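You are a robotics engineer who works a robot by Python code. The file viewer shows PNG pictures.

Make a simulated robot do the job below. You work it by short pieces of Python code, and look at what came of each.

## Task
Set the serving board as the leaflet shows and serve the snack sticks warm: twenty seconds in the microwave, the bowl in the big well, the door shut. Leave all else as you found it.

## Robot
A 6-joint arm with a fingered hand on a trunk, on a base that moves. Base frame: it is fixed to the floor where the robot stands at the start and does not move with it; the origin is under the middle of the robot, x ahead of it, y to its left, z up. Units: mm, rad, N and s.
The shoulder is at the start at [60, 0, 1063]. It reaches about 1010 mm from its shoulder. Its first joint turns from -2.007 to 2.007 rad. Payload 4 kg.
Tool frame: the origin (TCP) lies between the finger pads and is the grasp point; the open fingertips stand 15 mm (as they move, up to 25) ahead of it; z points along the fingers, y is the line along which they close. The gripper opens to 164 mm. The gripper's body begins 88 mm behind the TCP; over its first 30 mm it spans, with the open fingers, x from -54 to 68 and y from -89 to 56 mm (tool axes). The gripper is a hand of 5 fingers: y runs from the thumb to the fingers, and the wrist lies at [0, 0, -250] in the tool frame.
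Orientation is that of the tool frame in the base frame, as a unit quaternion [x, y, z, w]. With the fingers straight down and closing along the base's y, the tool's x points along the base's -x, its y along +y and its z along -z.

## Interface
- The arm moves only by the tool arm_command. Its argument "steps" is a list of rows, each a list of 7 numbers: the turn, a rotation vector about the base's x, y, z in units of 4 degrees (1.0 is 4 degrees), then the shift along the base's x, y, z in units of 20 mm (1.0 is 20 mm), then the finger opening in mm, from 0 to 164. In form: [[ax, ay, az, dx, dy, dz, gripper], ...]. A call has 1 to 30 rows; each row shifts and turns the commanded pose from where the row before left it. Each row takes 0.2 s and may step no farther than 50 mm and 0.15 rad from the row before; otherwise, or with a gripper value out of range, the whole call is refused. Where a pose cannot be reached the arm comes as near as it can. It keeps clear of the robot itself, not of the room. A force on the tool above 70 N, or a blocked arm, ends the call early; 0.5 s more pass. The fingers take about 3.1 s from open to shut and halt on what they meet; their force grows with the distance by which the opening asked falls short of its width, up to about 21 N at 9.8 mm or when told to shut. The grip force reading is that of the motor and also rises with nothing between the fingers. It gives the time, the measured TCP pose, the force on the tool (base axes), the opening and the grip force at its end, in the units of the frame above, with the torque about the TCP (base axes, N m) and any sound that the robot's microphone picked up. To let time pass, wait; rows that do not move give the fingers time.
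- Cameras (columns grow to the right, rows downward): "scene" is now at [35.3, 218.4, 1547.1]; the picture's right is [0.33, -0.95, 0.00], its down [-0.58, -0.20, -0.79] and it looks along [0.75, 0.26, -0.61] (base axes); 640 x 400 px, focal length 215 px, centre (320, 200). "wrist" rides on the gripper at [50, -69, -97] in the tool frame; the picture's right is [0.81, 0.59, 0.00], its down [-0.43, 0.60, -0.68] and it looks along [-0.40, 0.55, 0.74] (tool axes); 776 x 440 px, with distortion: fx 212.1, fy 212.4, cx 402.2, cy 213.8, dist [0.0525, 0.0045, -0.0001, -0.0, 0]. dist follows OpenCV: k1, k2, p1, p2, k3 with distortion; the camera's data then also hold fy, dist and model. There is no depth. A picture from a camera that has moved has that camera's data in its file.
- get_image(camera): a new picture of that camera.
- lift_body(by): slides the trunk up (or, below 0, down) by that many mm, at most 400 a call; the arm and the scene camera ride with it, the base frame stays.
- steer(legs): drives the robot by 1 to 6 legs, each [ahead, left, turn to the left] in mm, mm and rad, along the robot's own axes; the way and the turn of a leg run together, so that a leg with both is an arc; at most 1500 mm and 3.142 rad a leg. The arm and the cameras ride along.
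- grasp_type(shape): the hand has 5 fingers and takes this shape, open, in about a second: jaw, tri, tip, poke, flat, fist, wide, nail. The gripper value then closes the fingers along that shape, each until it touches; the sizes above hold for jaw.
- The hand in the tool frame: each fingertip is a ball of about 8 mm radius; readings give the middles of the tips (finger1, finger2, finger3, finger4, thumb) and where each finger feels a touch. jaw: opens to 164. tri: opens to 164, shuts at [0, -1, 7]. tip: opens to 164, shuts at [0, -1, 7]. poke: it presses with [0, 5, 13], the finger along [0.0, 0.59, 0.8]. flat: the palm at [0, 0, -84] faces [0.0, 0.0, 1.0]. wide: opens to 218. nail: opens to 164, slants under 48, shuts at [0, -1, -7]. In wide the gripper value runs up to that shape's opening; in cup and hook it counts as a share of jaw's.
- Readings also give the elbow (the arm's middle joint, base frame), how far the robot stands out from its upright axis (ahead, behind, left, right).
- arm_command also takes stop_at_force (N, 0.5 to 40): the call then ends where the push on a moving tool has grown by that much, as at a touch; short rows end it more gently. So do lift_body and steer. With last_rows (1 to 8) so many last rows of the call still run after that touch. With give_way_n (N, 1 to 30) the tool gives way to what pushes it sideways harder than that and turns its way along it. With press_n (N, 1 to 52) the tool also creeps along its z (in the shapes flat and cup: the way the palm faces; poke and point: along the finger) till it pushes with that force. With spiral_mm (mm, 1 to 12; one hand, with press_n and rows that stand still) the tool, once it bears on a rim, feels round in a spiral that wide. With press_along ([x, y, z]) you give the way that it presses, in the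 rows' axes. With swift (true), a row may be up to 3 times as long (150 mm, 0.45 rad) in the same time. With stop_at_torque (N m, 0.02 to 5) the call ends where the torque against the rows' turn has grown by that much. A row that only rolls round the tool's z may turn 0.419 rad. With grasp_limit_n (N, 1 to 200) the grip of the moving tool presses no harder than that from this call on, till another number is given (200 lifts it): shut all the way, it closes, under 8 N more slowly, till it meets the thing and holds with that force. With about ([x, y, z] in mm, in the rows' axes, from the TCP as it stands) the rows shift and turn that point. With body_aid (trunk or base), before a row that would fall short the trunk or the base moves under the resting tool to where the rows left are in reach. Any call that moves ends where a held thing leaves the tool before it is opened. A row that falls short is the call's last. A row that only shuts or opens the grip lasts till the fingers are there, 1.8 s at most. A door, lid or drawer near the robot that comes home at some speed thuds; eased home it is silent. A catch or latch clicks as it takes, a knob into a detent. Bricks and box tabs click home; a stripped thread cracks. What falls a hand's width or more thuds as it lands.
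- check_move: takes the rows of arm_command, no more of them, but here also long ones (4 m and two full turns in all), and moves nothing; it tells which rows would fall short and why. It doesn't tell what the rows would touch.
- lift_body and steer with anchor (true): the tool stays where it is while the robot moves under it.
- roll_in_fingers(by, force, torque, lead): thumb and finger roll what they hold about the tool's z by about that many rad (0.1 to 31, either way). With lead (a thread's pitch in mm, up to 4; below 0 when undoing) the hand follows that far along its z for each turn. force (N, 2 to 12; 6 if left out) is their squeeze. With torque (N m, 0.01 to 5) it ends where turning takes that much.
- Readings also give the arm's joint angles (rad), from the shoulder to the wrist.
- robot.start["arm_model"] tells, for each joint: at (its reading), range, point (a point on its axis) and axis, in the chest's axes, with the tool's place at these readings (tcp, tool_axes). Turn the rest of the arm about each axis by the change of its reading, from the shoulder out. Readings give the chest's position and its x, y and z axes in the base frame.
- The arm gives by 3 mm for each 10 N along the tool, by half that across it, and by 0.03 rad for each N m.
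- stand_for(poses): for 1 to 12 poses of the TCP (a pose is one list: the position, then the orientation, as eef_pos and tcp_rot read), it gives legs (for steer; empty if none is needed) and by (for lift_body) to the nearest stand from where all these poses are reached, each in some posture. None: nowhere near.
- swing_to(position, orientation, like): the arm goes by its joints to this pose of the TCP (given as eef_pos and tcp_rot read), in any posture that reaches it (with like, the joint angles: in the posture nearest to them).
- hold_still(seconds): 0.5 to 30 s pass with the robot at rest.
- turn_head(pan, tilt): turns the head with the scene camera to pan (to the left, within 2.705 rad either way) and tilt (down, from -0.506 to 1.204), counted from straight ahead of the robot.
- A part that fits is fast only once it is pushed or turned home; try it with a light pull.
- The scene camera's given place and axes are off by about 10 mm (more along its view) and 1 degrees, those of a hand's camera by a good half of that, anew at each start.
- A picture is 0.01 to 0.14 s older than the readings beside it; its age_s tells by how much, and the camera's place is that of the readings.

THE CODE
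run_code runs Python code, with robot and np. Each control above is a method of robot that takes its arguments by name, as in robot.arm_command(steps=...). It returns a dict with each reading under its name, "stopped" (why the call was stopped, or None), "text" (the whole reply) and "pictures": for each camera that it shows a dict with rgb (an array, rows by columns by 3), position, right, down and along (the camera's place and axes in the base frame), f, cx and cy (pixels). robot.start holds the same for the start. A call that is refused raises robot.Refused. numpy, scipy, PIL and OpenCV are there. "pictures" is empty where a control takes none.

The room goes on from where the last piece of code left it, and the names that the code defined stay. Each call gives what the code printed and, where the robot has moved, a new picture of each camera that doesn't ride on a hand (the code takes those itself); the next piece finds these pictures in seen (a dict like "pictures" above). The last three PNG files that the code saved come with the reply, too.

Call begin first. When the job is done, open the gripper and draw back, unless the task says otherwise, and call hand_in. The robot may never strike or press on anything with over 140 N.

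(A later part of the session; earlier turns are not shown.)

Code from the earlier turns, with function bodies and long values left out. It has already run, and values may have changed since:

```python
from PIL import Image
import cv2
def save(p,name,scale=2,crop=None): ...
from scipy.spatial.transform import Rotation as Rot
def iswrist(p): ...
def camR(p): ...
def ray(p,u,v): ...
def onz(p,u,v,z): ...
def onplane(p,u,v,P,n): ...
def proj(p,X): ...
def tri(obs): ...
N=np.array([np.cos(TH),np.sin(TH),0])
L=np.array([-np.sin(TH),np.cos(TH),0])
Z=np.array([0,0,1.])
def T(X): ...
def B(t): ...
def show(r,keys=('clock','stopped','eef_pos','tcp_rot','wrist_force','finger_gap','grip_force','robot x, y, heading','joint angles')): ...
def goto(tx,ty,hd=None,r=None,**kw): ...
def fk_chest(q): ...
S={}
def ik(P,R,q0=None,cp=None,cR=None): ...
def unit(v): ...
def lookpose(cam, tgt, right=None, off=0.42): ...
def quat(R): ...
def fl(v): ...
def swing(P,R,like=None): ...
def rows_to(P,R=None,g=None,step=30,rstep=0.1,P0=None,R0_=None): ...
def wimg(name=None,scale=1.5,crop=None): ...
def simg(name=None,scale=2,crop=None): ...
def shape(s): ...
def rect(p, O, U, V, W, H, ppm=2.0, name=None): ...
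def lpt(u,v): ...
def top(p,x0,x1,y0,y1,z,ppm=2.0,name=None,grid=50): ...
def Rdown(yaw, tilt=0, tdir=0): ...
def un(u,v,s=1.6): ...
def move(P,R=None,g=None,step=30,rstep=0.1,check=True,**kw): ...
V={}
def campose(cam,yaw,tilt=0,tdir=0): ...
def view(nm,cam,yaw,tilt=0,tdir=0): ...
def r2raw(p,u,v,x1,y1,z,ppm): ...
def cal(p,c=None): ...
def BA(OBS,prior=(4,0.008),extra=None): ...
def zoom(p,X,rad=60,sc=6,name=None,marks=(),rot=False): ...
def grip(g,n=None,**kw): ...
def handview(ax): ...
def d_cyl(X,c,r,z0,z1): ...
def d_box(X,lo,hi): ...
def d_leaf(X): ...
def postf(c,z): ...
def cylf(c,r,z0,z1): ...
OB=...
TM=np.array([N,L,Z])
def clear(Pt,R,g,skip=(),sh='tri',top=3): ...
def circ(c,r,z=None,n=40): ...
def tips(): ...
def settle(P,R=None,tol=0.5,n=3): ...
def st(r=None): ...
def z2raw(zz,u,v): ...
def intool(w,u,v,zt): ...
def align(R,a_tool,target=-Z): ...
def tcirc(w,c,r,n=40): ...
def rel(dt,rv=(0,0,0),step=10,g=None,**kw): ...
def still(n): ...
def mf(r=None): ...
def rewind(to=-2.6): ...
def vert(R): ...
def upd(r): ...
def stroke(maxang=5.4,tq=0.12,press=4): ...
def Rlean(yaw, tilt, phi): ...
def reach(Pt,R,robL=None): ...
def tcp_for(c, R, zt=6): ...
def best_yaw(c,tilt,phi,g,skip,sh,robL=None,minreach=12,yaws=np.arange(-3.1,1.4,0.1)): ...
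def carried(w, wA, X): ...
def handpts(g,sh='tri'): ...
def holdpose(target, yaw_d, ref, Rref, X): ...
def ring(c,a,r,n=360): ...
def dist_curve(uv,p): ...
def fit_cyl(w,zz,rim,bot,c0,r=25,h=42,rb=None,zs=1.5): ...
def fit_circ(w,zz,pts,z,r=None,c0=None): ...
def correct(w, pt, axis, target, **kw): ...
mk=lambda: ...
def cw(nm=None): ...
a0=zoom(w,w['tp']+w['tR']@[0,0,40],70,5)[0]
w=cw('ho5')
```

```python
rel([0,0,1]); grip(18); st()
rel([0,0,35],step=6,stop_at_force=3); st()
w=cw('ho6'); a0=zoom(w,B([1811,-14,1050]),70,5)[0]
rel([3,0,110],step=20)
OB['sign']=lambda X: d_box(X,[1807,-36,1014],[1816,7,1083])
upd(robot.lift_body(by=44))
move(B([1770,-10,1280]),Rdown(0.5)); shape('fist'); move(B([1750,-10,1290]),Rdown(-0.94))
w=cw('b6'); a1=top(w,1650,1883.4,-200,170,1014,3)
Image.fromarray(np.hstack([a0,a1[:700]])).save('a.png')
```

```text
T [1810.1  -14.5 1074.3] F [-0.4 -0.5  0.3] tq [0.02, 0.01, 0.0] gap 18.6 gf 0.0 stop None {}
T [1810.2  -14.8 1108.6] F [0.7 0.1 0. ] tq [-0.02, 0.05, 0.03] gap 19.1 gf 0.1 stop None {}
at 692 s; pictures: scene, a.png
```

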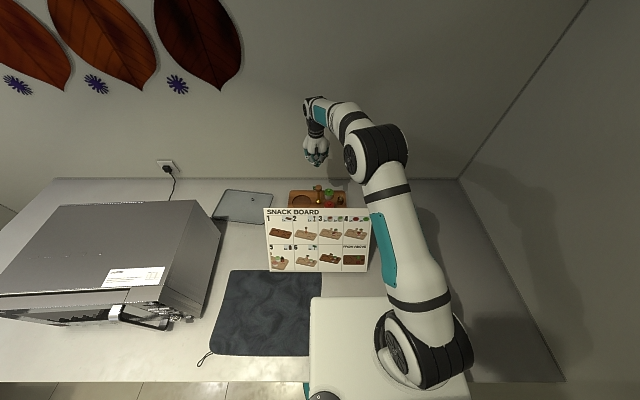

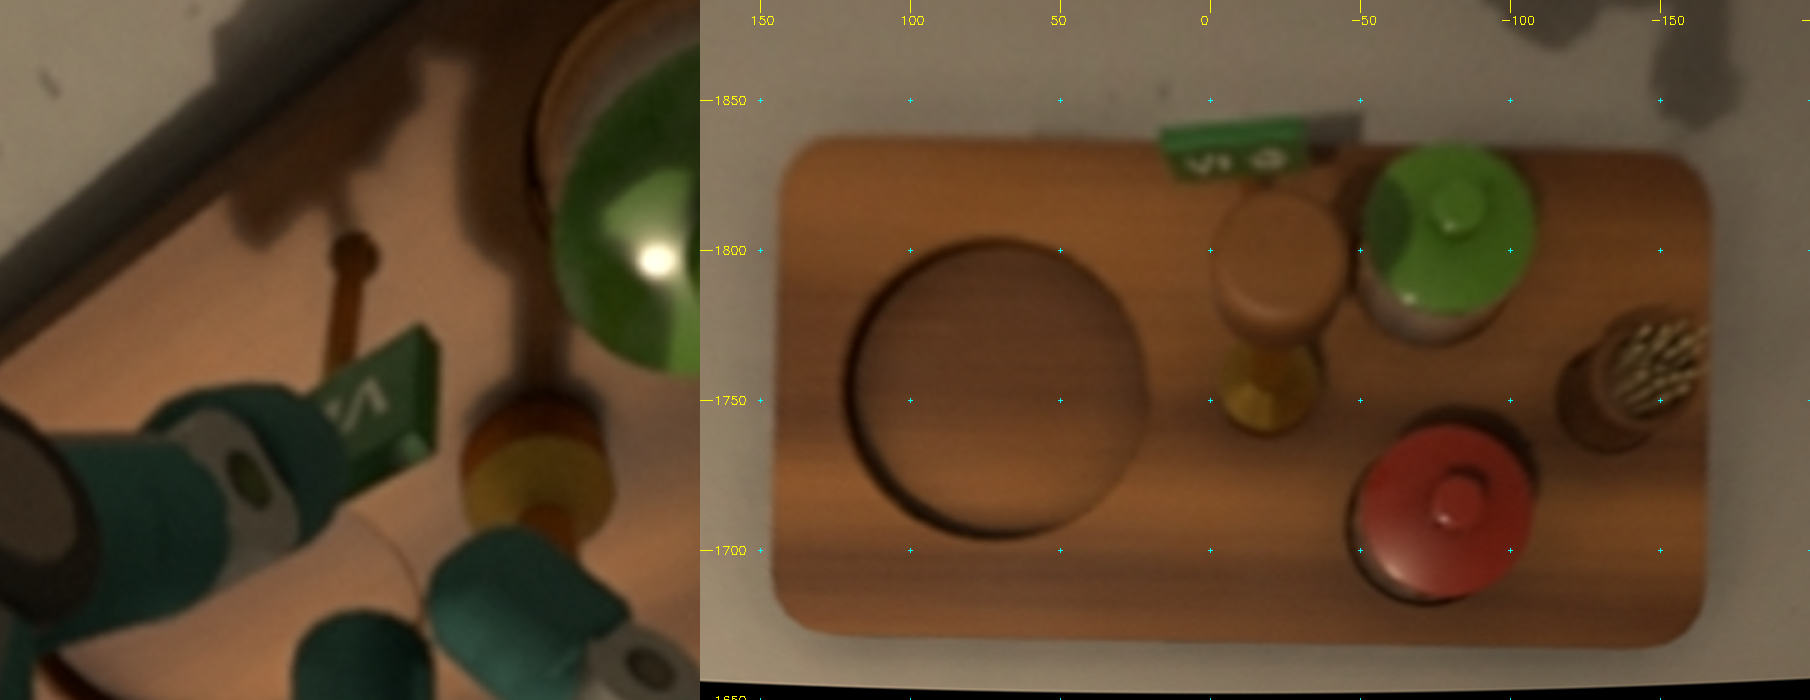

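```python
move(B([1720,-150,1430]),Rdown(-0.94,0.2)); move(B([1530,-205,1460]),Rdown(-0.94,0.3))
r=upd(goto(560,-205)); r=upd(goto(560,480)); print(T(S['cp']),r['robot x, y, heading']); st()
robot.turn_head(pan=0,tilt=0.8)
p=simg('a.png',2)
```

```text
[ 559.422  456.897 1455.7  ] [399.6, 600.4, 0.3]
T [1053.9  455.2 1457.7] F [-0.   0.2  0.2] tq [-0.01, -0.01, 0.03] gap 0.2 gf 0.0 stop None {}
at 706 s; pictures: scene, a.png
```

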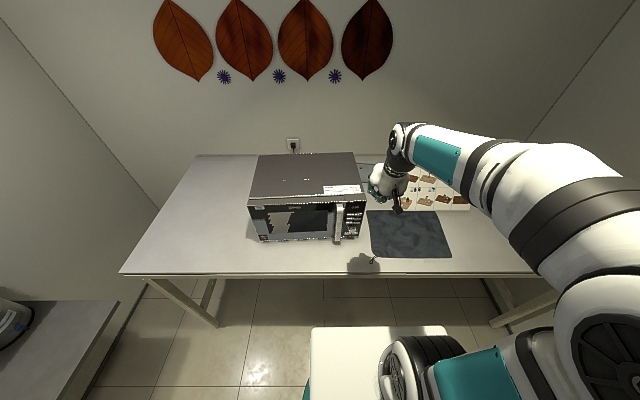

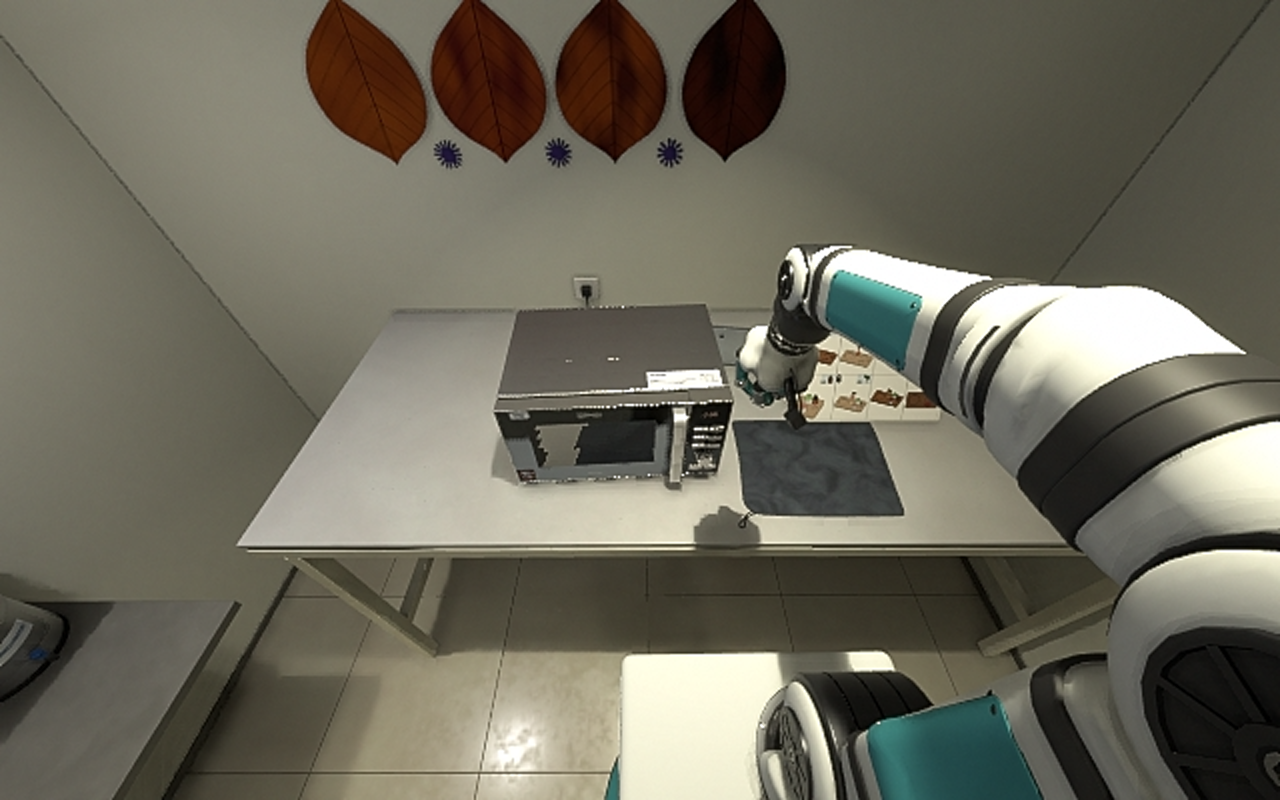

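```python
tg=T(onz(p,342,189.5,1280)); print(tg)
P,R=lookpose(B([tg[0]-70,tg[1],1440]),B(tg),right=L,off=0.42); print(T(P),ik(P,R))
move(P,R); w=cw('lab')
top(w,tg[0]-60,tg[0]+60,tg[1]-110,tg[1]+110,1280,6,'a.png',grid=0); save(w,'b.png',1.5)
```

```text
[1279.297  542.165 1280.   ]
[1303.882  542.327 1351.403] (array([-0.134,  0.765,  0.   ,  1.11 , -0.012,  1.18 , -0.495]), 1.700027654396471e-13)
at 709 s; pictures: scene, a.png, b.png
```

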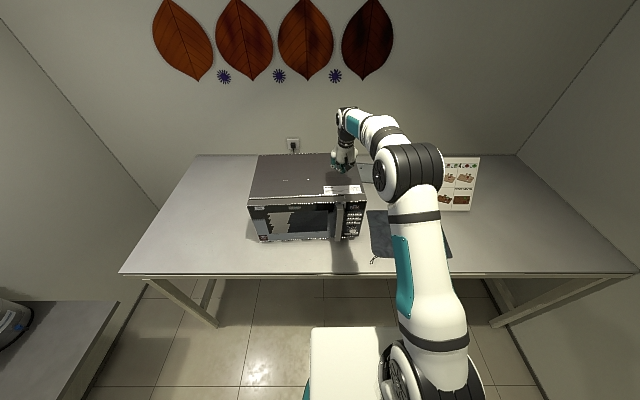

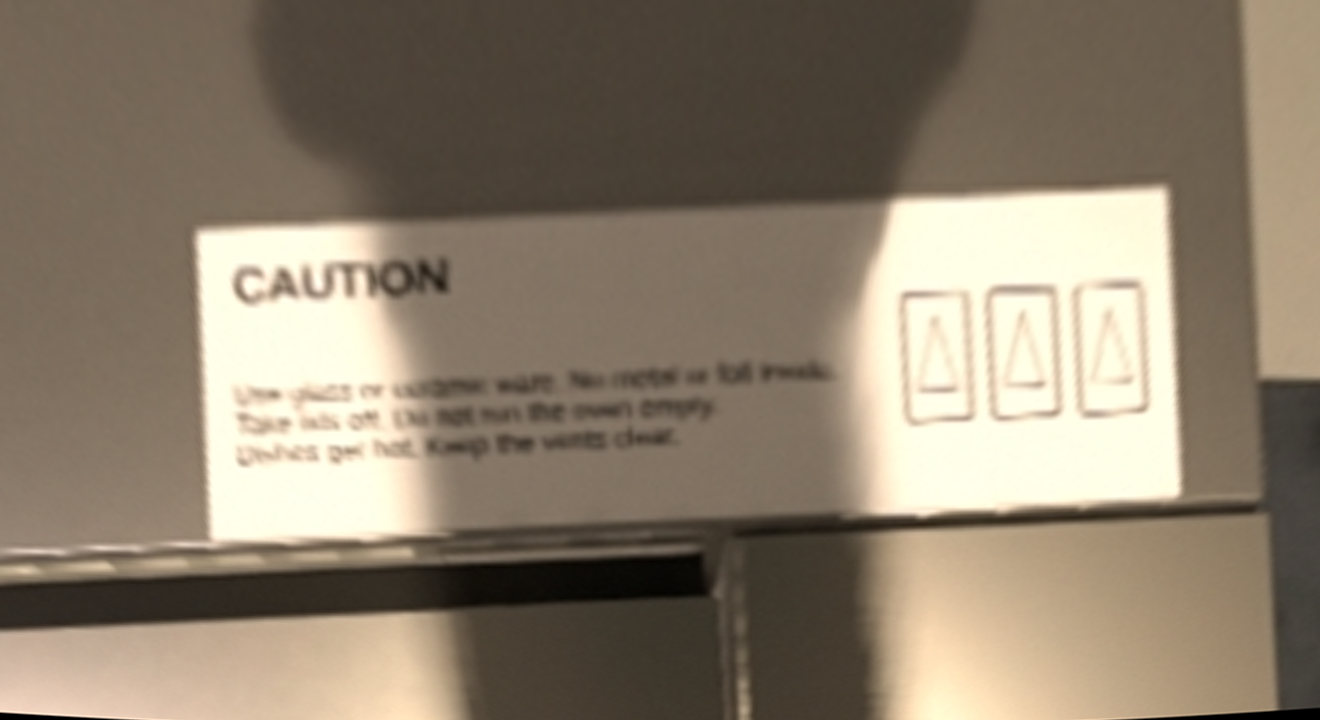

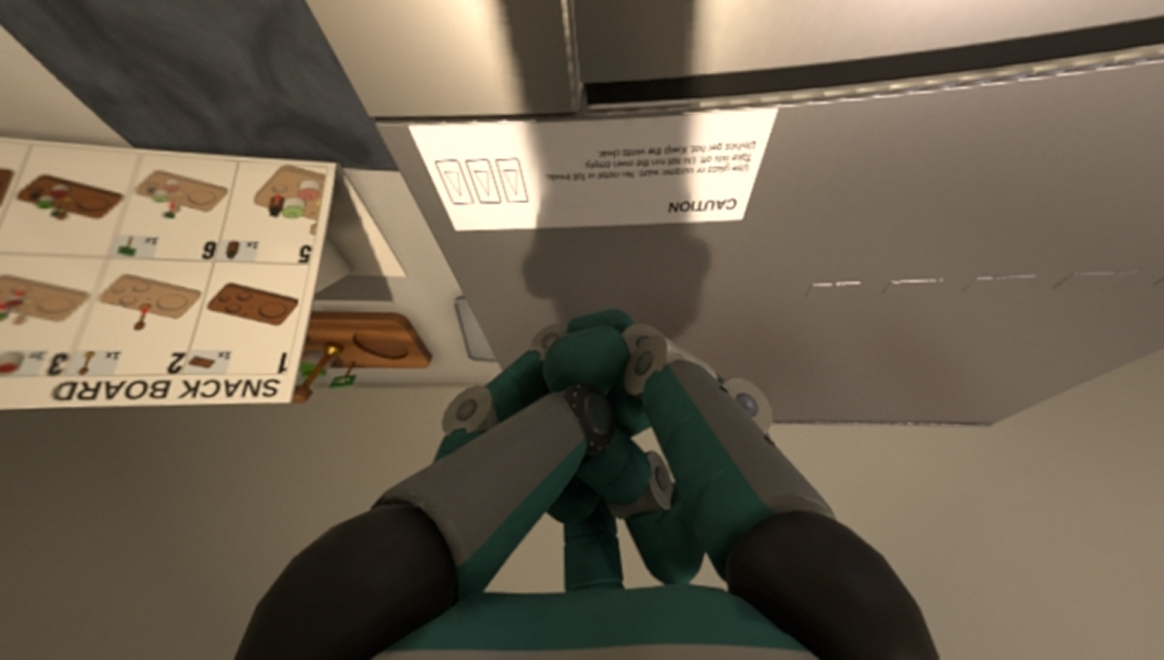

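```python
move(B([1130,500,1440]),Rdown(-0.94,0.6))
r=upd(goto(400,480)); st()
r=upd(robot.lift_body(by=-230)); st(); print(T(S['cp']))
P,R=lookpose(B([1020,490,1150]),B([1215,490,1140]),right=L,off=0.42); print(T(P),T(R[:,2]),ik(P,R))
move(P,R); w=cw('pan1')
MA=0.046; MN=N*np.cos(MA)+L*np.sin(MA); ML=-N*np.sin(MA)+L*np.cos(MA)
MO=B([1220,437,0])
def front(p,l0,l1,z0,z1,dx=0,ppm=4,name=None,grid=20):
    im=rect(p,MO+MN*dx+ML*l1+Z*z1,-ML,-Z,l1-l0,z1-z0,ppm).copy()
    if grid:
        for z in range(int(np.ceil(z0/grid))*grid,int(z1),grid):
            v=int((z1-z)*ppm); cv2.line(im,(0,v),(8,v),(255,255,0),1); cv2.putText(im,str(z),(10,v+4),0,0.4,(255,255,0),1)
        for y in range(int(np.ceil(l0/grid))*grid,int(l1),grid):
            u=int((l1-y)*ppm); cv2.line(im,(u,0),(u,8),(255,255,0),1); cv2.putText(im,str(y),(u-10,20),0,0.4,(255,255,0),1)
    if name: Image.fromarray(im).save(name)
    return im
front(w,-30,200,990,1300,0,3.5,'a.png')
robot.turn_head(pan=0,tilt=0.6)
```

```text
T [ 970.4  526.9 1439.9] F [0.4 0.2 0.3] tq [0.0, -0.01, -0.01] gap 0.2 gf 0.1 stop None {}
T [ 970.4  525.3 1210.7] F [ 0.2 -0.4  0.2] tq [-0.01, -0.01, -0.04] gap 0.2 gf 0.1 stop None {}
[ 400.23   484.054 1225.6  ]
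[1141.543  490.162 1194.978] [ 0.93  -0.    -0.367] (array([-0.02 ,  0.302,  0.   ,  2.074,  0.034, -0.43 , -0.653]), 1.2188208178264608e-12)
Traceback (most recent call last):
  File "code91", line 6, in <module>
    move(P,R); w=cw('pan1')
    ~~~~^^^^^
  File "code17", line 8, in move
    raise RuntimeError('CHECK: '+c[:400])
RuntimeError: CHECK: would fall short: row 3, 4, 5 (row 3: the arm can't take that pose from this posture; short by 21.0 mm and 0.07 rad; another posture of the arm reaches the last pose; with body_aid the robot looks for a place from which the rows are in reach)
fingertips at the last pose, as now bent (base frame): [[897.0, 789.0, 1231.0], [903.0, 794.0, 1195.0], [913.0, 796.0, 1199.0], [921.0, 813.0, 1192.0], [882.
at 717 s; pictures: scene
```

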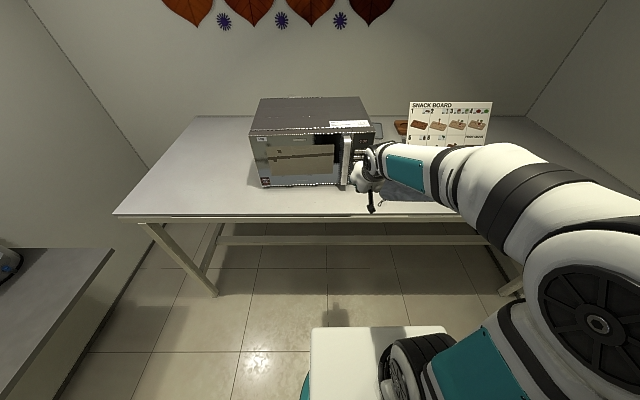

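```python
def fkw(q):
    p,R,pts=fk_chest(q); return S['cp']+S['cR']@p,S['cR']@R,{k:T(S['cp']+S['cR']@v) for k,v in pts.items()}
def jpath(q1,g=60,sh='jaw',skip=()):
    worst=[]
    for t in np.linspace(0,1,11):
        p,R,_=fkw(S['q']*(1-t)+q1*t); worst.append(clear(T(p),R,g,skip,sh,top=1)[0])
    return min(worst)
OB['mw']=lambda X:d_box(np.c_[(X@TM-MO)@MN,(X@TM-MO)@ML,X[:,2]],[0,0,993],[360,510,1284])
OB['table']=lambda X:d_box(X,[1021,-800,900],[1945,1500,995])
P1=P-N*90; q1,e=ik(P1,R,[0,0.3,0,2,0,-0.5,-0.6]); print(q1,e,jpath(q1))
show(swing(P1,R,q1))
move(P,R); w=cw('pan1')
MA=0.046; MN=N*np.cos(MA)+L*np.sin(MA); ML=-N*np.sin(MA)+L*np.cos(MA)
```

```text
Traceback (most recent call last):
  File "code92", line 11, in <module>
    P1=P-N*90; q1,e=ik(P1,R,[0,0.3,0,2,0,-0.5,-0.6]); print(q1,e,jpath(q1))
                                                                 ~~~~~^^^^
  File "code92", line 7, in jpath
    p,R,_=fkw(S['q']*(1-t)+q1*t); worst.append(clear(T(p),R,g,skip,sh,top=1)[0])
                                               ~~~~~^^^^^^^^^^^^^^^^^^^^^^^^
  File "code29", line 40, in clear
    d=f(X)-H[:,3]; i=d.argmin(); out.append((round(float(d[i]),1),k,nm[i]))
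      ~^^^
  File "code92", line 9, in <lambda>
    OB['mw']=lambda X:d_box(np.c_[(X@TM-MO)@MN,(X@TM-MO)@ML,X[:,2]],[0,0,993],[360,510,1284])
                                        ^^
NameError: name 'MO' is not defined
at 717 s; pictures: none, as the robot has not moved
```

```python
MA=0.046; MN=N*np.cos(MA)+L*np.sin(MA); ML=-N*np.sin(MA)+L*np.cos(MA)
MO=B([1220,437,0])
def front(p,l0,l1,z0,z1,dx=0,ppm=4,name=None,grid=20):
    im=rect(p,MO+MN*dx+ML*l1+Z*z1,-ML,-Z,l1-l0,z1-z0,ppm).copy()
    if grid:
        for z in range(int(np.ceil(z0/grid))*grid,int(z1),grid):
            v=int((z1-z)*ppm); cv2.line(im,(0,v),(8,v),(255,255,0),1); cv2.putText(im,str(z),(10,v+4),0,0.4,(255,255,0),1)
        for y in range(int(np.ceil(l0/grid))*grid,int(l1),grid):
            u=int((l1-y)*ppm); cv2.line(im,(u,0),(u,8),(255,255,0),1); cv2.putText(im,str(y),(u-10,20),0,0.4,(255,255,0),1)
    if name: Image.fromarray(im).save(name)
    return im
st(); print(S['q'])
```

```text
T [ 970.4  525.3 1210.7] F [ 0.2 -0.4  0.2] tq [-0.01, -0.01, -0.04] gap 0.2 gf 0.1 stop None {}
[-0.122 -0.108  0.     2.194 -0.152  0.463 -0.394]
at 717 s; pictures: none, as the robot has not moved
```

```python
P1=P-N*90; q1,e=ik(P1,R,[0,0.3,0,2,0,-0.5,-0.6]); print(q1,e,jpath(q1))
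show(swing(P1,R,q1))
w0=cw('pan0')
move(P,R); w=cw('pan1')
front(w,-30,200,990,1300,0,3.5,'a.png'); front(w0,-30,540,990,1300,0,2.2,'b.png');
```

```text
[-0.024  0.096  0.     2.354  0.037 -0.504 -0.653] 1.3084113390885411e-13 (137.5, 'mw', 't3')
{'clock': 719.9, 'stopped': None, 'eef_pos': [856.3, 782.8, 1194.4], 'tcp_rot': [0.259, 0.786, 0.326, 0.458], 'wrist_force': [0.2, -0.2, -0.1], 'finger_gap': 0.2, 'grip_force': 0.1, 'robot x, y, heading': [236.1, 583.4, 0.299], 'joint angles': [-0.028, 0.093, 0.0, 2.358, 0.051, -0.504, -0.667]}
 T [1051.849  489.53  1194.4  ]
at 722 s; pictures: scene, a.png, b.png
```

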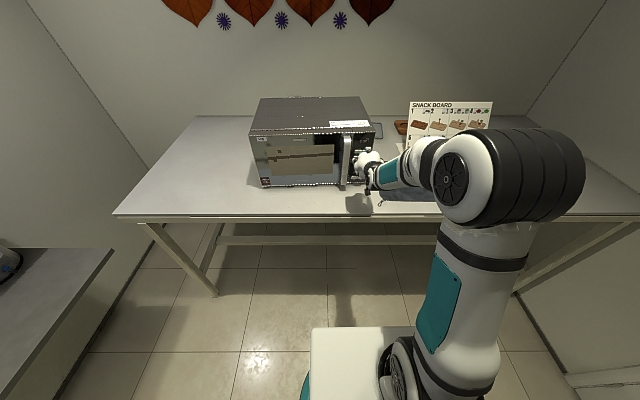

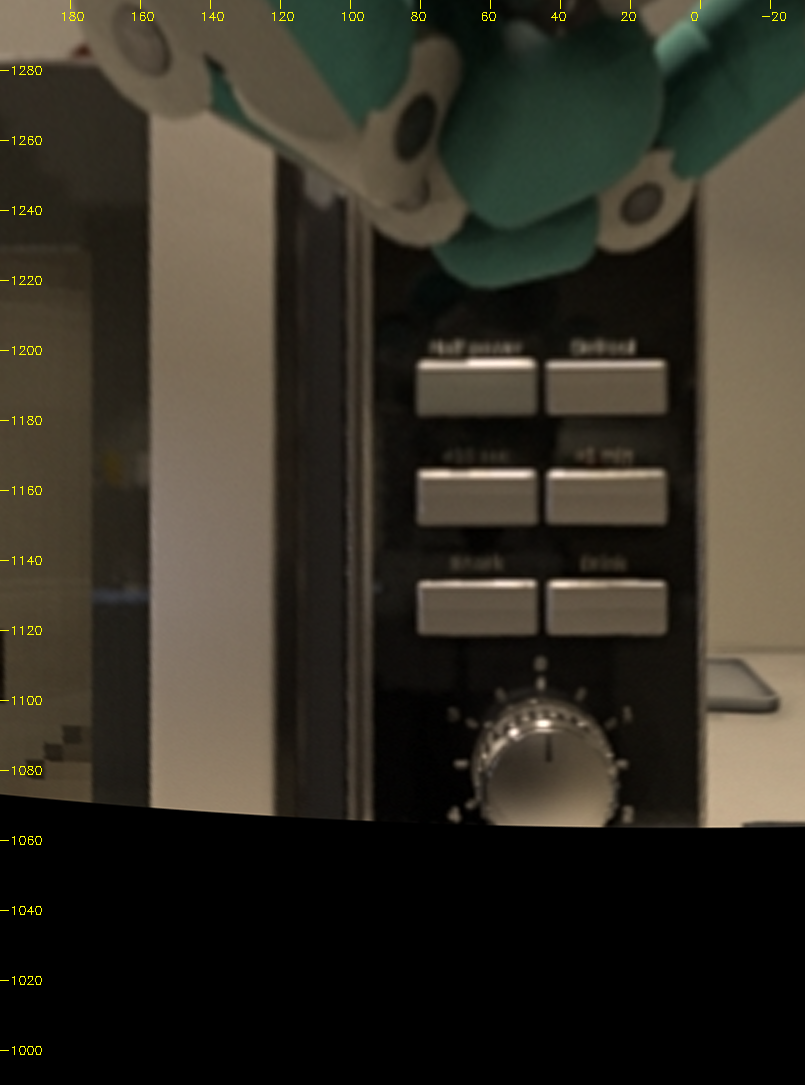

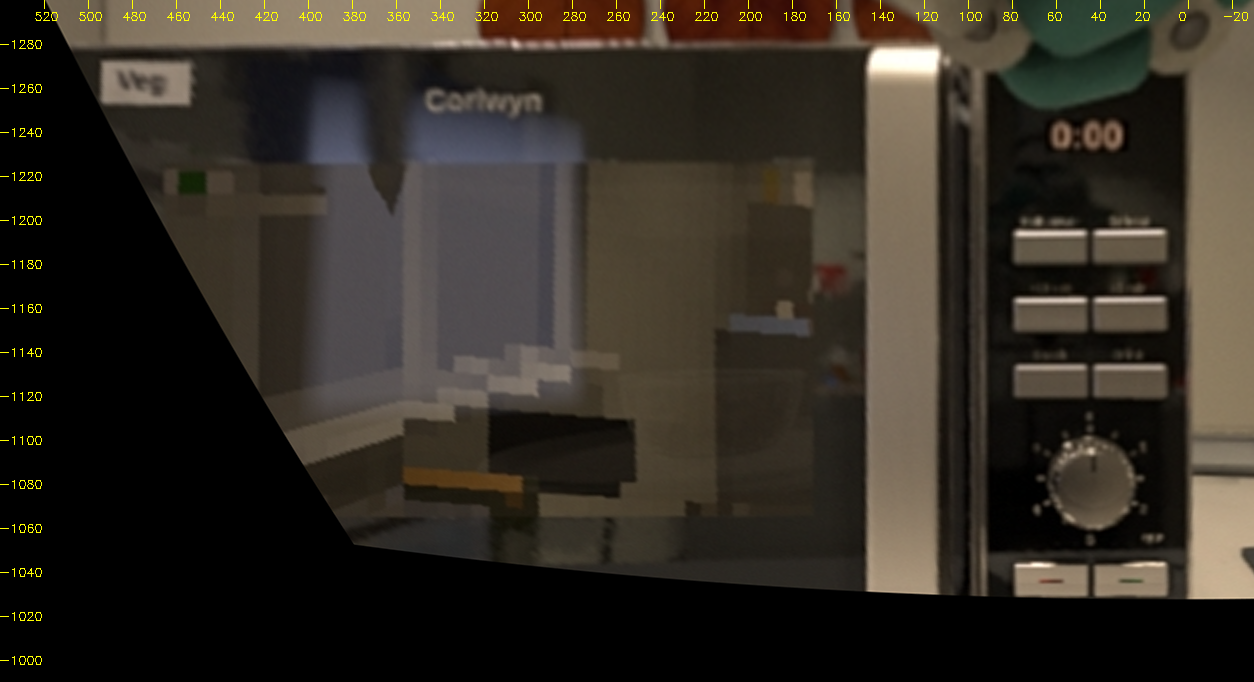

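```python
def M(dx,l,z): return MO+MN*dx+ML*l+Z*z
def Mi(X): X=np.array(X,float)-MO; return np.array([X@MN,X@ML,X[2]])
P,R=lookpose(M(-150,40,1165),M(0,40,1160),right=ML,off=0.5); print(Mi(P))
move(P,R); w=cw('pan2'); 
im=front(w,0,100,1110,1215,0,9,None); 
im=np.clip((im/255.)**0.6*255,0,255).astype(np.uint8); Image.fromarray(im).save('a.png')
P,R=lookpose(M(-185,30,1125),M(0,45,1050),right=ML,off=0.45); print(Mi(P))
move(P,R); w=cw('pan3'); front(w,-20,200,990,1160,0,5,'b.png')
move(S['p']-MN*60+Z*60)
P,R=lookpose(M(-250,330,1230),M(0,230,1150),right=ML,off=0.36); print(Mi(P))
move(P,R); w=cw('pan4'); front(w,-20,540,990,1300,0,2.4,'c.png');
```

```text
[ -33.436   40.162 1221.645]
[ -55.884   38.966 1131.672]
[-128.039  286.743 1237.077]
Traceback (most recent call last):
  File "code95", line 12, in <module>
    move(P,R); w=cw('pan4'); front(w,-20,540,990,1300,0,2.4,'c.png');
    ~~~~^^^^^
  File "code17", line 8, in move
    raise RuntimeError('CHECK: '+c[:400])
RuntimeError: CHECK: would fall short: row 2, 3, 4, 5, 6, 7 (row 2: joint 4 at its end (1 is at the shoulder); short by 26.0 mm and 0.07 rad; another posture of the arm reaches the last pose; with body_aid the robot looks for a place from which the rows are in reach)
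fingertips at the last pose, as now bent (base frame): [[774.0, 1009.0, 1290.0], [772.0, 1008.0, 1253.0], [782.0, 1005.0, 1254.0], [793.0, 1017.0, 1241.0
at 727 s; pictures: scene, a.png, b.png
```

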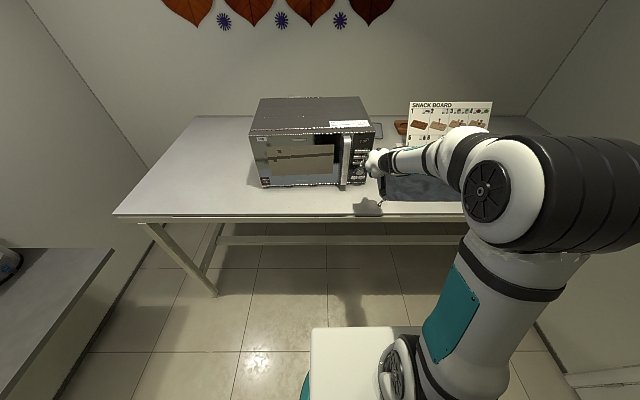

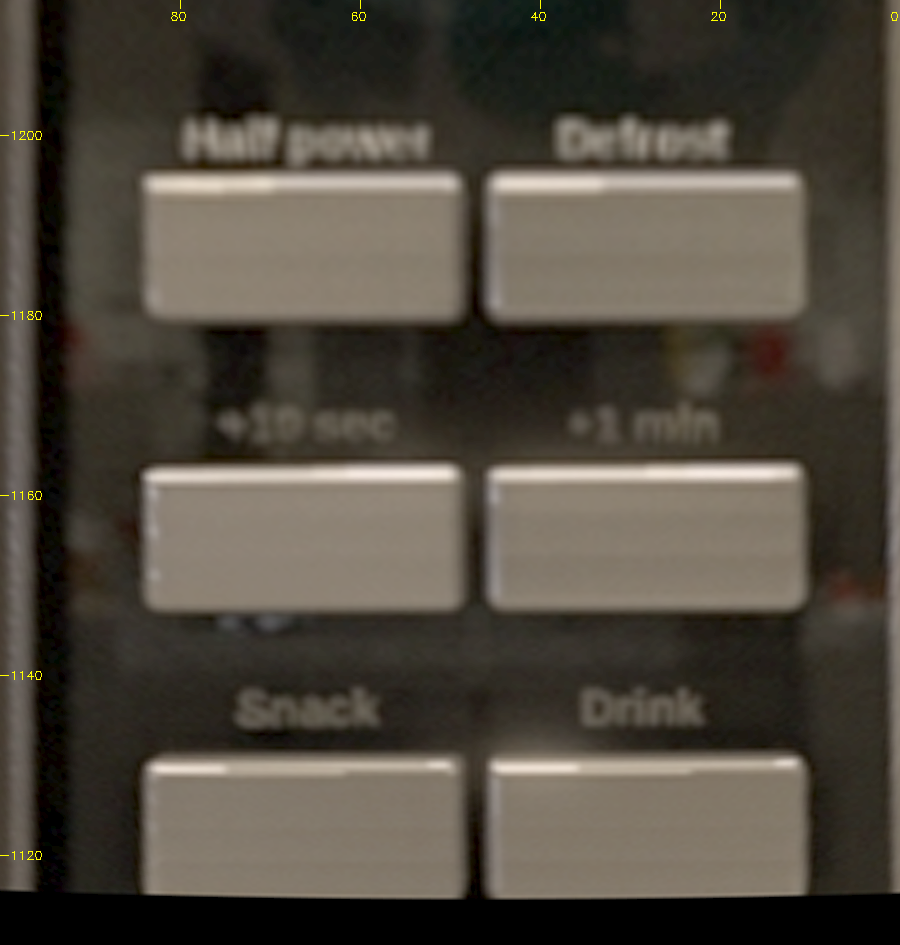

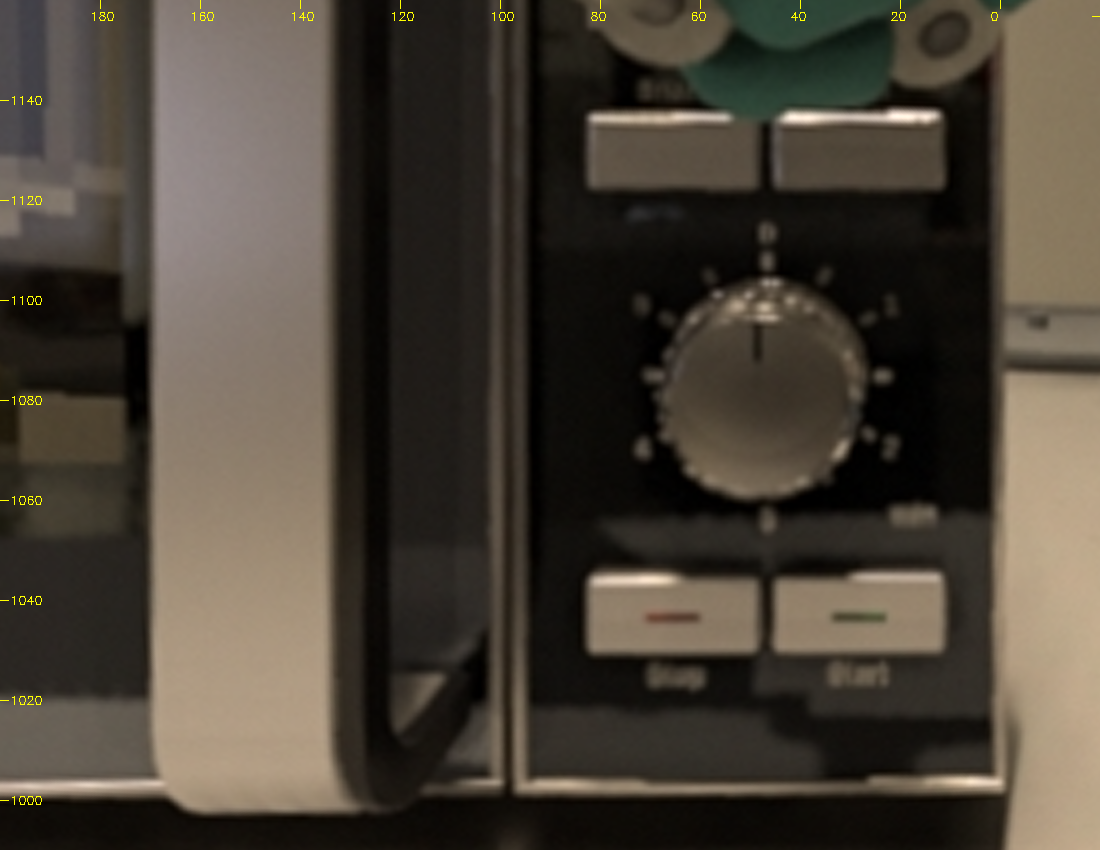

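```python
def fr(vn,u,v,l1,z1,ppm,dx=0):
    p=cal(V[vn]); return (p,*proj(p,M(dx,l1-u/ppm,z1-v/ppm))[0])
F0=lambda u,v:fr('pan0',u,v,540,1300,2.2); F1=lambda u,v:fr('pan1',u,v,200,1300,3.5); F2=lambda u,v:fr('pan2',u,v,100,1215,9); F3=lambda u,v:fr('pan3',u,v,200,1160,5)
for k in ('pan0','pan1','pan2','pan3'): print(k,Mi(V[k]['position']))
for nm,o in dict(ten=[F0(1050.5,315),F1(477,498),F2(303,538)],snack=[F0(1050.5,381),F1(477,607),F3(673,151)],start=[F0(1131,580),F3(858,617)],zero=[F0(1090,415),F1(540,663),F3(767,233)]).items():
    X,e=tri(o); print(nm,Mi(X),e)
def tri2(obs):
    A=[];b=[]
    for p,u,v in obs:
        o,d=ray(p,u,v); o=Mi(o)[:2]; d=unit([d@MN,d@ML]); n=np.array([-d[1],d[0]]); A.append(n); b.append(n@o)
    x=np.linalg.lstsq(np.array(A),np.array(b),rcond=None)[0]; return x,np.array(A)@x-b
print('hl',tri2([F0(867,330),F1(150,500),F3(152,200)])); print('hr',tri2([F0(939,330),F1(275,500),F3(334,200)]))
print('right edge',tri2([F0(1189,330),F1(703,500),F3(1002,200)]))
```

```text
pan0 [-287.908   65.179 1151.1  ]
pan1 [-197.916   62.577 1149.9  ]
pan2 [-151.894   38.484 1164.7  ]
pan3 [-187.164   29.994 1129.1  ]
ten [ -19.183   63.091 1156.439] [0.4, 0.7, 0.3]
snack [ -16.429   62.908 1128.71 ] [0.7, 0.9, 1.1]
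start [ -12.658   28.094 1042.006] [0.8, 0.8]
zero [ -12.601   45.938 1113.455] [0.7, 1.0, 1.0]
hl (array([-51.813, 131.976]), array([ 0.402, -0.743,  0.353]))
hr (array([-52.293, 105.21 ]), array([ 0.604, -0.939,  0.346]))
right edge (array([-2.887,  0.118]), array([-0.078,  0.034,  0.045]))
at 727 s; pictures: none, as the robot has not moved
```

```python
HINGE=np.array([0.,500.])
def doorpose(th,zt=1150,grab=(-40,118.5),pitch=0.0,lag=0.0,hinge=None,thumb_left=True):
    h=HINGE if hinge is None else hinge
    Rz=Rot.from_rotvec(-Z*th); hp=M(h[0],h[1],zt)
    P=hp+Rz.apply(M(grab[0],grab[1],zt)-hp)
    R0=np.array([Z,-ML,MN]).T if thumb_left else np.array([-Z,ML,MN]).T
    R0=Rot.from_rotvec(ML*pitch).as_matrix()@R0
    return P,Rot.from_rotvec(-Z*(th-lag)).as_matrix()@R0
print(np.linalg.det(doorpose(0)[1]))
cR0=np.array([N,L,Z]).T
for (x,l,z) in ((300,780,1100),(280,850,1100),(250,900,1100),(300,950,1100)):
    q=[0,0.5,0,1.5,0,-0.5,1.57]; print(x,l,z)
    for th in np.radians([0,15,30,45,55,65,75]):
        q,e=ik(*doorpose(th),q,cp=B([x,l,z]),cR=cR0); print('  ',round(np.degrees(th)),q.round(2),round(e))
```

```text
1.0
300 780 1100
   0 [ 0.4   0.7   0.    1.46 -0.7  -0.73  2.13] 0
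   15 [ 0.31  0.43  0.    1.92 -0.14 -0.78  1.67] 0
   30 [ 0.12  0.23  0.    2.21  0.45 -0.93  1.28] 0
   45 [-0.19  0.15  0.    2.32  1.04 -1.19  1.01] 0
   55 [-0.4   0.19  0.    2.27  1.37 -1.41  0.9 ] 0
   65 [-0.51  0.16  0.    2.21  1.59 -1.41  0.8 ] 59
   75 [-0.58  0.19  0.    2.13  1.75 -1.41  0.76] 121
280 850 1100
   0 [ 0.48  0.84  0.    1.23 -0.89 -0.71  2.32] 0
   15 [ 0.43  0.53  0.    1.76 -0.31 -0.74  1.8 ] 0
   30 [ 0.27  0.31  0.    2.11  0.27 -0.86  1.39] 0
   45 [-0.    0.18  0.    2.28  0.87 -1.09  1.07] 0
   55 [-0.22  0.19  0.    2.28  1.22 -1.3   0.94] 0
   65 [-0.38  0.19  0.    2.21  1.49 -1.41  0.83] 28
   75 [-0.46  0.19  0.    2.14  1.67 -1.41  0.77] 90
250 900 1100
   0 [ 0.53  1.01  0.    0.91 -1.08 -0.66  2.54] 0
   15 [ 0.48  0.64  0.    1.57 -0.43 -0.68  1.91] 0
   30 [ 0.35  0.4   0.    1.96  0.17 -0.8   1.45] 0
   45 [ 0.12  0.26  0.    2.18  0.76 -1.01  1.11] 0
   55 [-0.08  0.24  0.    2.21  1.11 -1.21  0.96] 0
   65 [-0.27  0.27  0.    2.14  1.41 -1.41  0.86] 5
   75 [-0.36  0.25  0.    2.09  1.61 -1.41  0.76] 65
300 950 1100
   0 [ 0.62  0.96  0.    1.02 -1.11 -0.76  2.54] 0
   15 [ 0.6   0.6   0.    1.64 -0.58 -0.75  2.01] 0
   30 [ 0.49  0.35  0.    2.04 -0.02 -0.82  1.59] 0
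   45 [ 0.26  0.17  0.    2.3   0.58 -0.98  1.22] 0
   55 [ 0.05  0.12  0.    2.36  0.98 -1.16  1.04] 0
   65 [-0.18  0.15  0.    2.32  1.33 -1.39  0.93] 0
   75 [-0.3   0.12  0.    2.26  1.57 -1.41  0.82] 51
at 727 s; pictures: none, as the robot has not moved
```

```python
r=upd(goto(275,484)); st()
r=upd(goto(275,890)); st(); print(T(S['cp']),r['robot x, y, heading'])
move(S['p']+Z*100+N*40,check=True)
r=upd(robot.lift_body(by=-125)); st(); print(T(S['cp']))
P,R=doorpose(0); P1=P-MN*130
q1,e=ik(P1,R,[0.5,0.7,0,1.4,-0.8,-0.7,2.3]); print(q1,e,jpath(q1),S['q'])
```

```text
T [ 976.5  470.7 1194.9] F [ 0.4  0.4 -0.2] tq [-0.02, -0.03, 0.0] gap 0.2 gf 0.1 stop None {}
T [ 980.6  870.2 1194.7] F [-0.2  0.7 -0.1] tq [0.02, 0.0, 0.0] gap 0.2 gf 0.1 stop None {}
[ 280.218  885.417 1225.5  ] [-2.5, 930.9, 0.297]
T [1019.5  870.  1170. ] F [-0.7 -0.3 -1. ] tq [-0.01, -0.02, -0.01] gap 0.2 gf 0.0 stop None {}
[ 279.896  885.728 1100.3  ]
[ 0.642  0.604  0.     1.633 -0.937 -0.924  2.257] 2.842802554284293e-13 (77.0, 'table', 'm4') [ 0.075  0.169  0.     1.787 -2.621 -0.34   1.922]
at 737 s; pictures: scene
```

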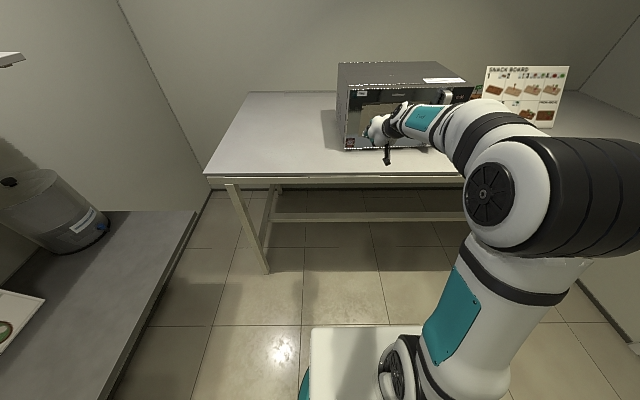

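```python
show(swing(P1,R,q1))
shape('tri'); grip(56)
robot.turn_head(pan=-0.35,tilt=0.45)
move(P-MN*50,R,step=15); st(); print(Mi(S['p']))
w=cw('h1')
bar=np.array([M(-52,l,z) for l in (105.2,132) for z in range(1080,1230,6)])
zoom(w,M(-50,118,1150),130,3,'a.png',[bar]+list(tips())); simg('b.png',4,(240,90,440,240));
```

```text
{'clock': 740.8, 'stopped': None, 'eef_pos': [831.8, 835.5, 1149.9], 'tcp_rot': [0.697, 0.124, 0.695, -0.123], 'wrist_force': [0.5, 0.0, 0.7], 'finger_gap': 0.2, 'grip_force': 0.0, 'robot x, y, heading': [-2.5, 930.9, 0.297], 'joint angles': [0.644, 0.599, 0.0, 1.639, -0.941, -0.925, 2.258]}
 T [1044.305  547.155 1149.9  ]
T [1125.8  552.6 1150.3] F [-0.2 -0.3 -0.7] tq [0.0, -0.01, -0.02] gap 56.5 gf 0.0 stop None {}
[ -88.772  119.841 1150.3  ]
at 748 s; pictures: scene, a.png, b.png
```

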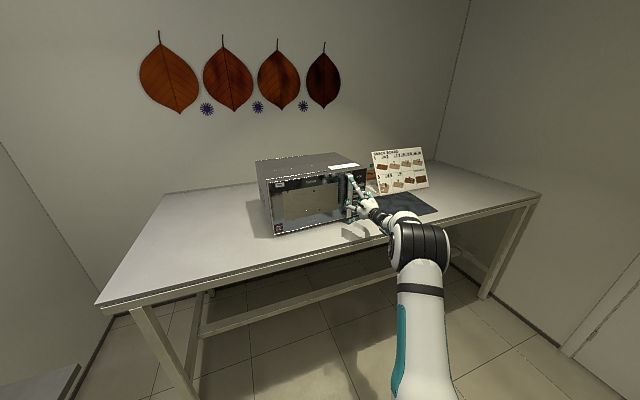

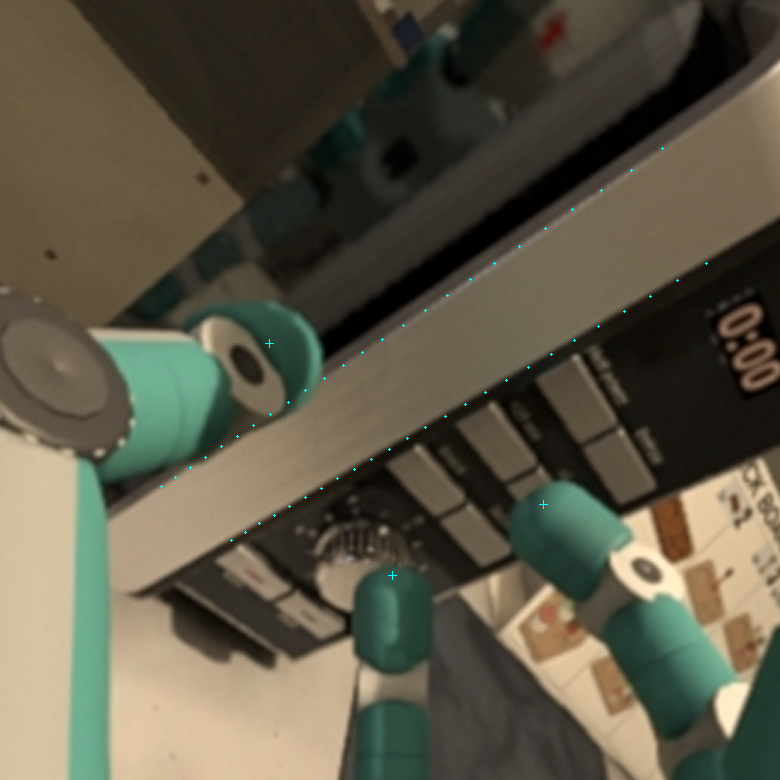

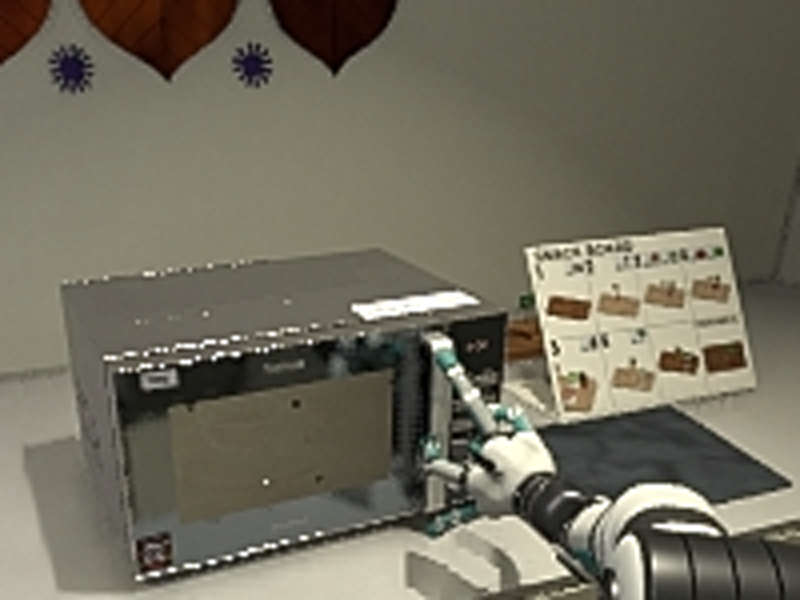

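```python
def mst():
    r=S['r']; f=np.array(r.get('mean force',r['wrist_force']))
    print('M',Mi(S['p']).round(1),'F',np.array([f@MN,f@ML,f[2]]).round(1),'tq',r['ft_torque'],'gap',r['finger_gap'],r['grip_force'],r.get('touch'),r['stopped'])
P,R=doorpose(0,grab=(-39,118))
move(P,R,step=5,stop_at_force=4); mst()
grip(0,grasp_limit_n=8); mst()
grip(0,grasp_limit_n=200); upd(robot.hold_still(seconds=0.6)); mst(); print(S['r']['fingertips'])
w=cw('h2'); zoom(w,M(-50,118,1150),130,3,'a.png',[bar]+list(tips()));
```

```text
M [ -39.9  117.7 1149.4] F [ 0.5  0.4 -0.3] tq [0.02, -0.02, -0.03] gap 56.5 0.1 None None
M [ -39.9  118.6 1149.7] F [ 1.  -0.4  0.1] tq [0.01, 0.03, 0.03] gap 22.8 7.9 [None, [13.5, 13.9, -2.2], [-12.9, 14.1, -2.4], None, [-0.2, -16.3, -0.9]] None
M [ -37.7  118.6 1149.1] F [8.3 0.1 0.2] tq [0.0, 0.0, 0.08] gap 22.8 20.9 [None, [12.5, 15.2, -5.1], [-11.7, 14.5, -4.6], None, [0.1, -15.5, -5.2]] None
[[89.6, -29.7, 5.5], [7.9, 12.1, 3.8], [-6.4, 11.7, 3.9], [-90.2, -29.0, 5.4], [0.7, -15.9, 4.1]]
at 755 s; pictures: scene, a.png
```

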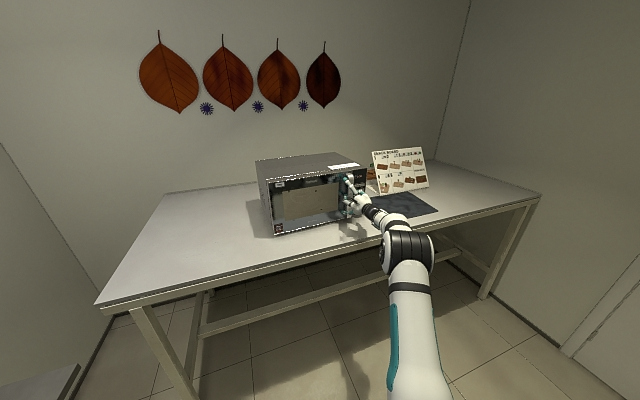

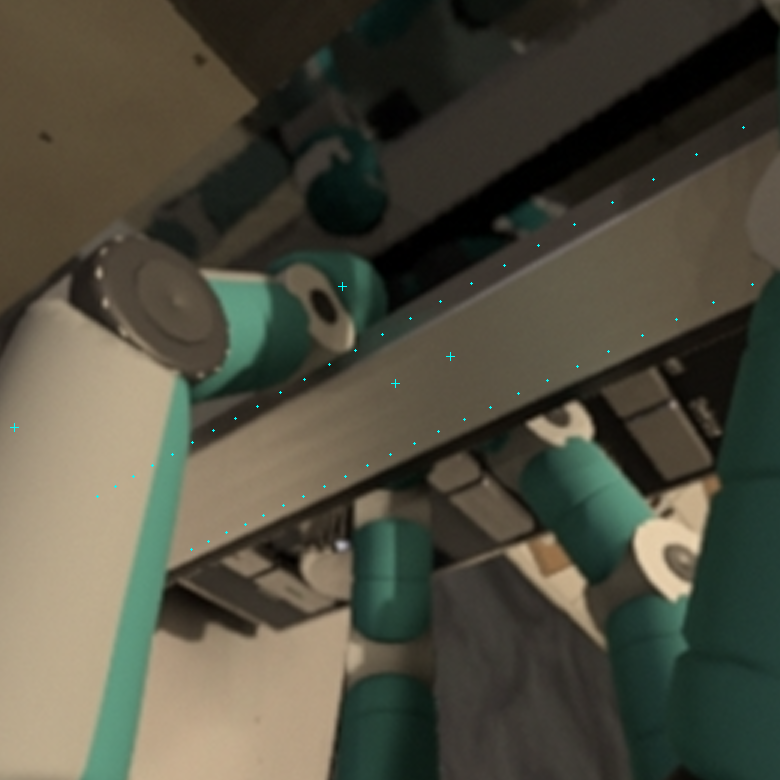

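```python
def arc(th0,th1,dth=0.02,grab=(-39,118),lag0=0,lag1=0,**kw):
    n=int(np.ceil(abs(th1-th0)/dth)); rows=[]
    ps=[doorpose(t,grab=grab,lag=lg) for t,lg in zip(np.linspace(th0,th1,n+1),np.linspace(lag0,lag1,n+1))]
    for (Pa,Ra),(Pb,Rb) in zip(ps[:-1],ps[1:]):
        rows.append(fl(list(Rot.from_matrix(Rb@Ra.T).as_rotvec()/np.radians(4))+list((Pb-Pa)/20)+[S['g']]))
    return upd(robot.arm_command(steps=rows,**kw))
for a,b in ((0,0.025),(0.025,0.05),(0.05,0.12)):
    r=arc(a,b,0.008,stop_at_force=35); upd(robot.hold_still(seconds=0.5)); mst()
    if r['stopped']: break
```

```text
M [ -49.4  121.9 1149.4] F [3.  5.4 0.1] tq [-0.04, 0.03, -0.1] gap 20.4 20.5 [None, [17.7, 14.6, -14.3], [-16.9, 14.4, -13.7], None, [0.1, -16.0, -12.8]] None
M [ -58.6  122.8 1149.5] F [ 2.   7.6 -0.4] tq [-0.02, 0.0, -0.11] gap 18.1 20.3 [None, [17.4, 13.0, -14.3], [-17.1, 13.9, -15.8], None, [0.2, -14.9, -13.5]] None
M [ -83.1  127.8 1150.3] F [3.2 9.  0.4] tq [0.05, 0.0, -0.22] gap 16.5 20.8 [None, [17.3, 13.0, -16.4], [-17.4, 12.9, -16.5], [-80.2, -18.2, -25.0], [0.9, -12.7, -11.3]] None
at 761 s; pictures: scene
```

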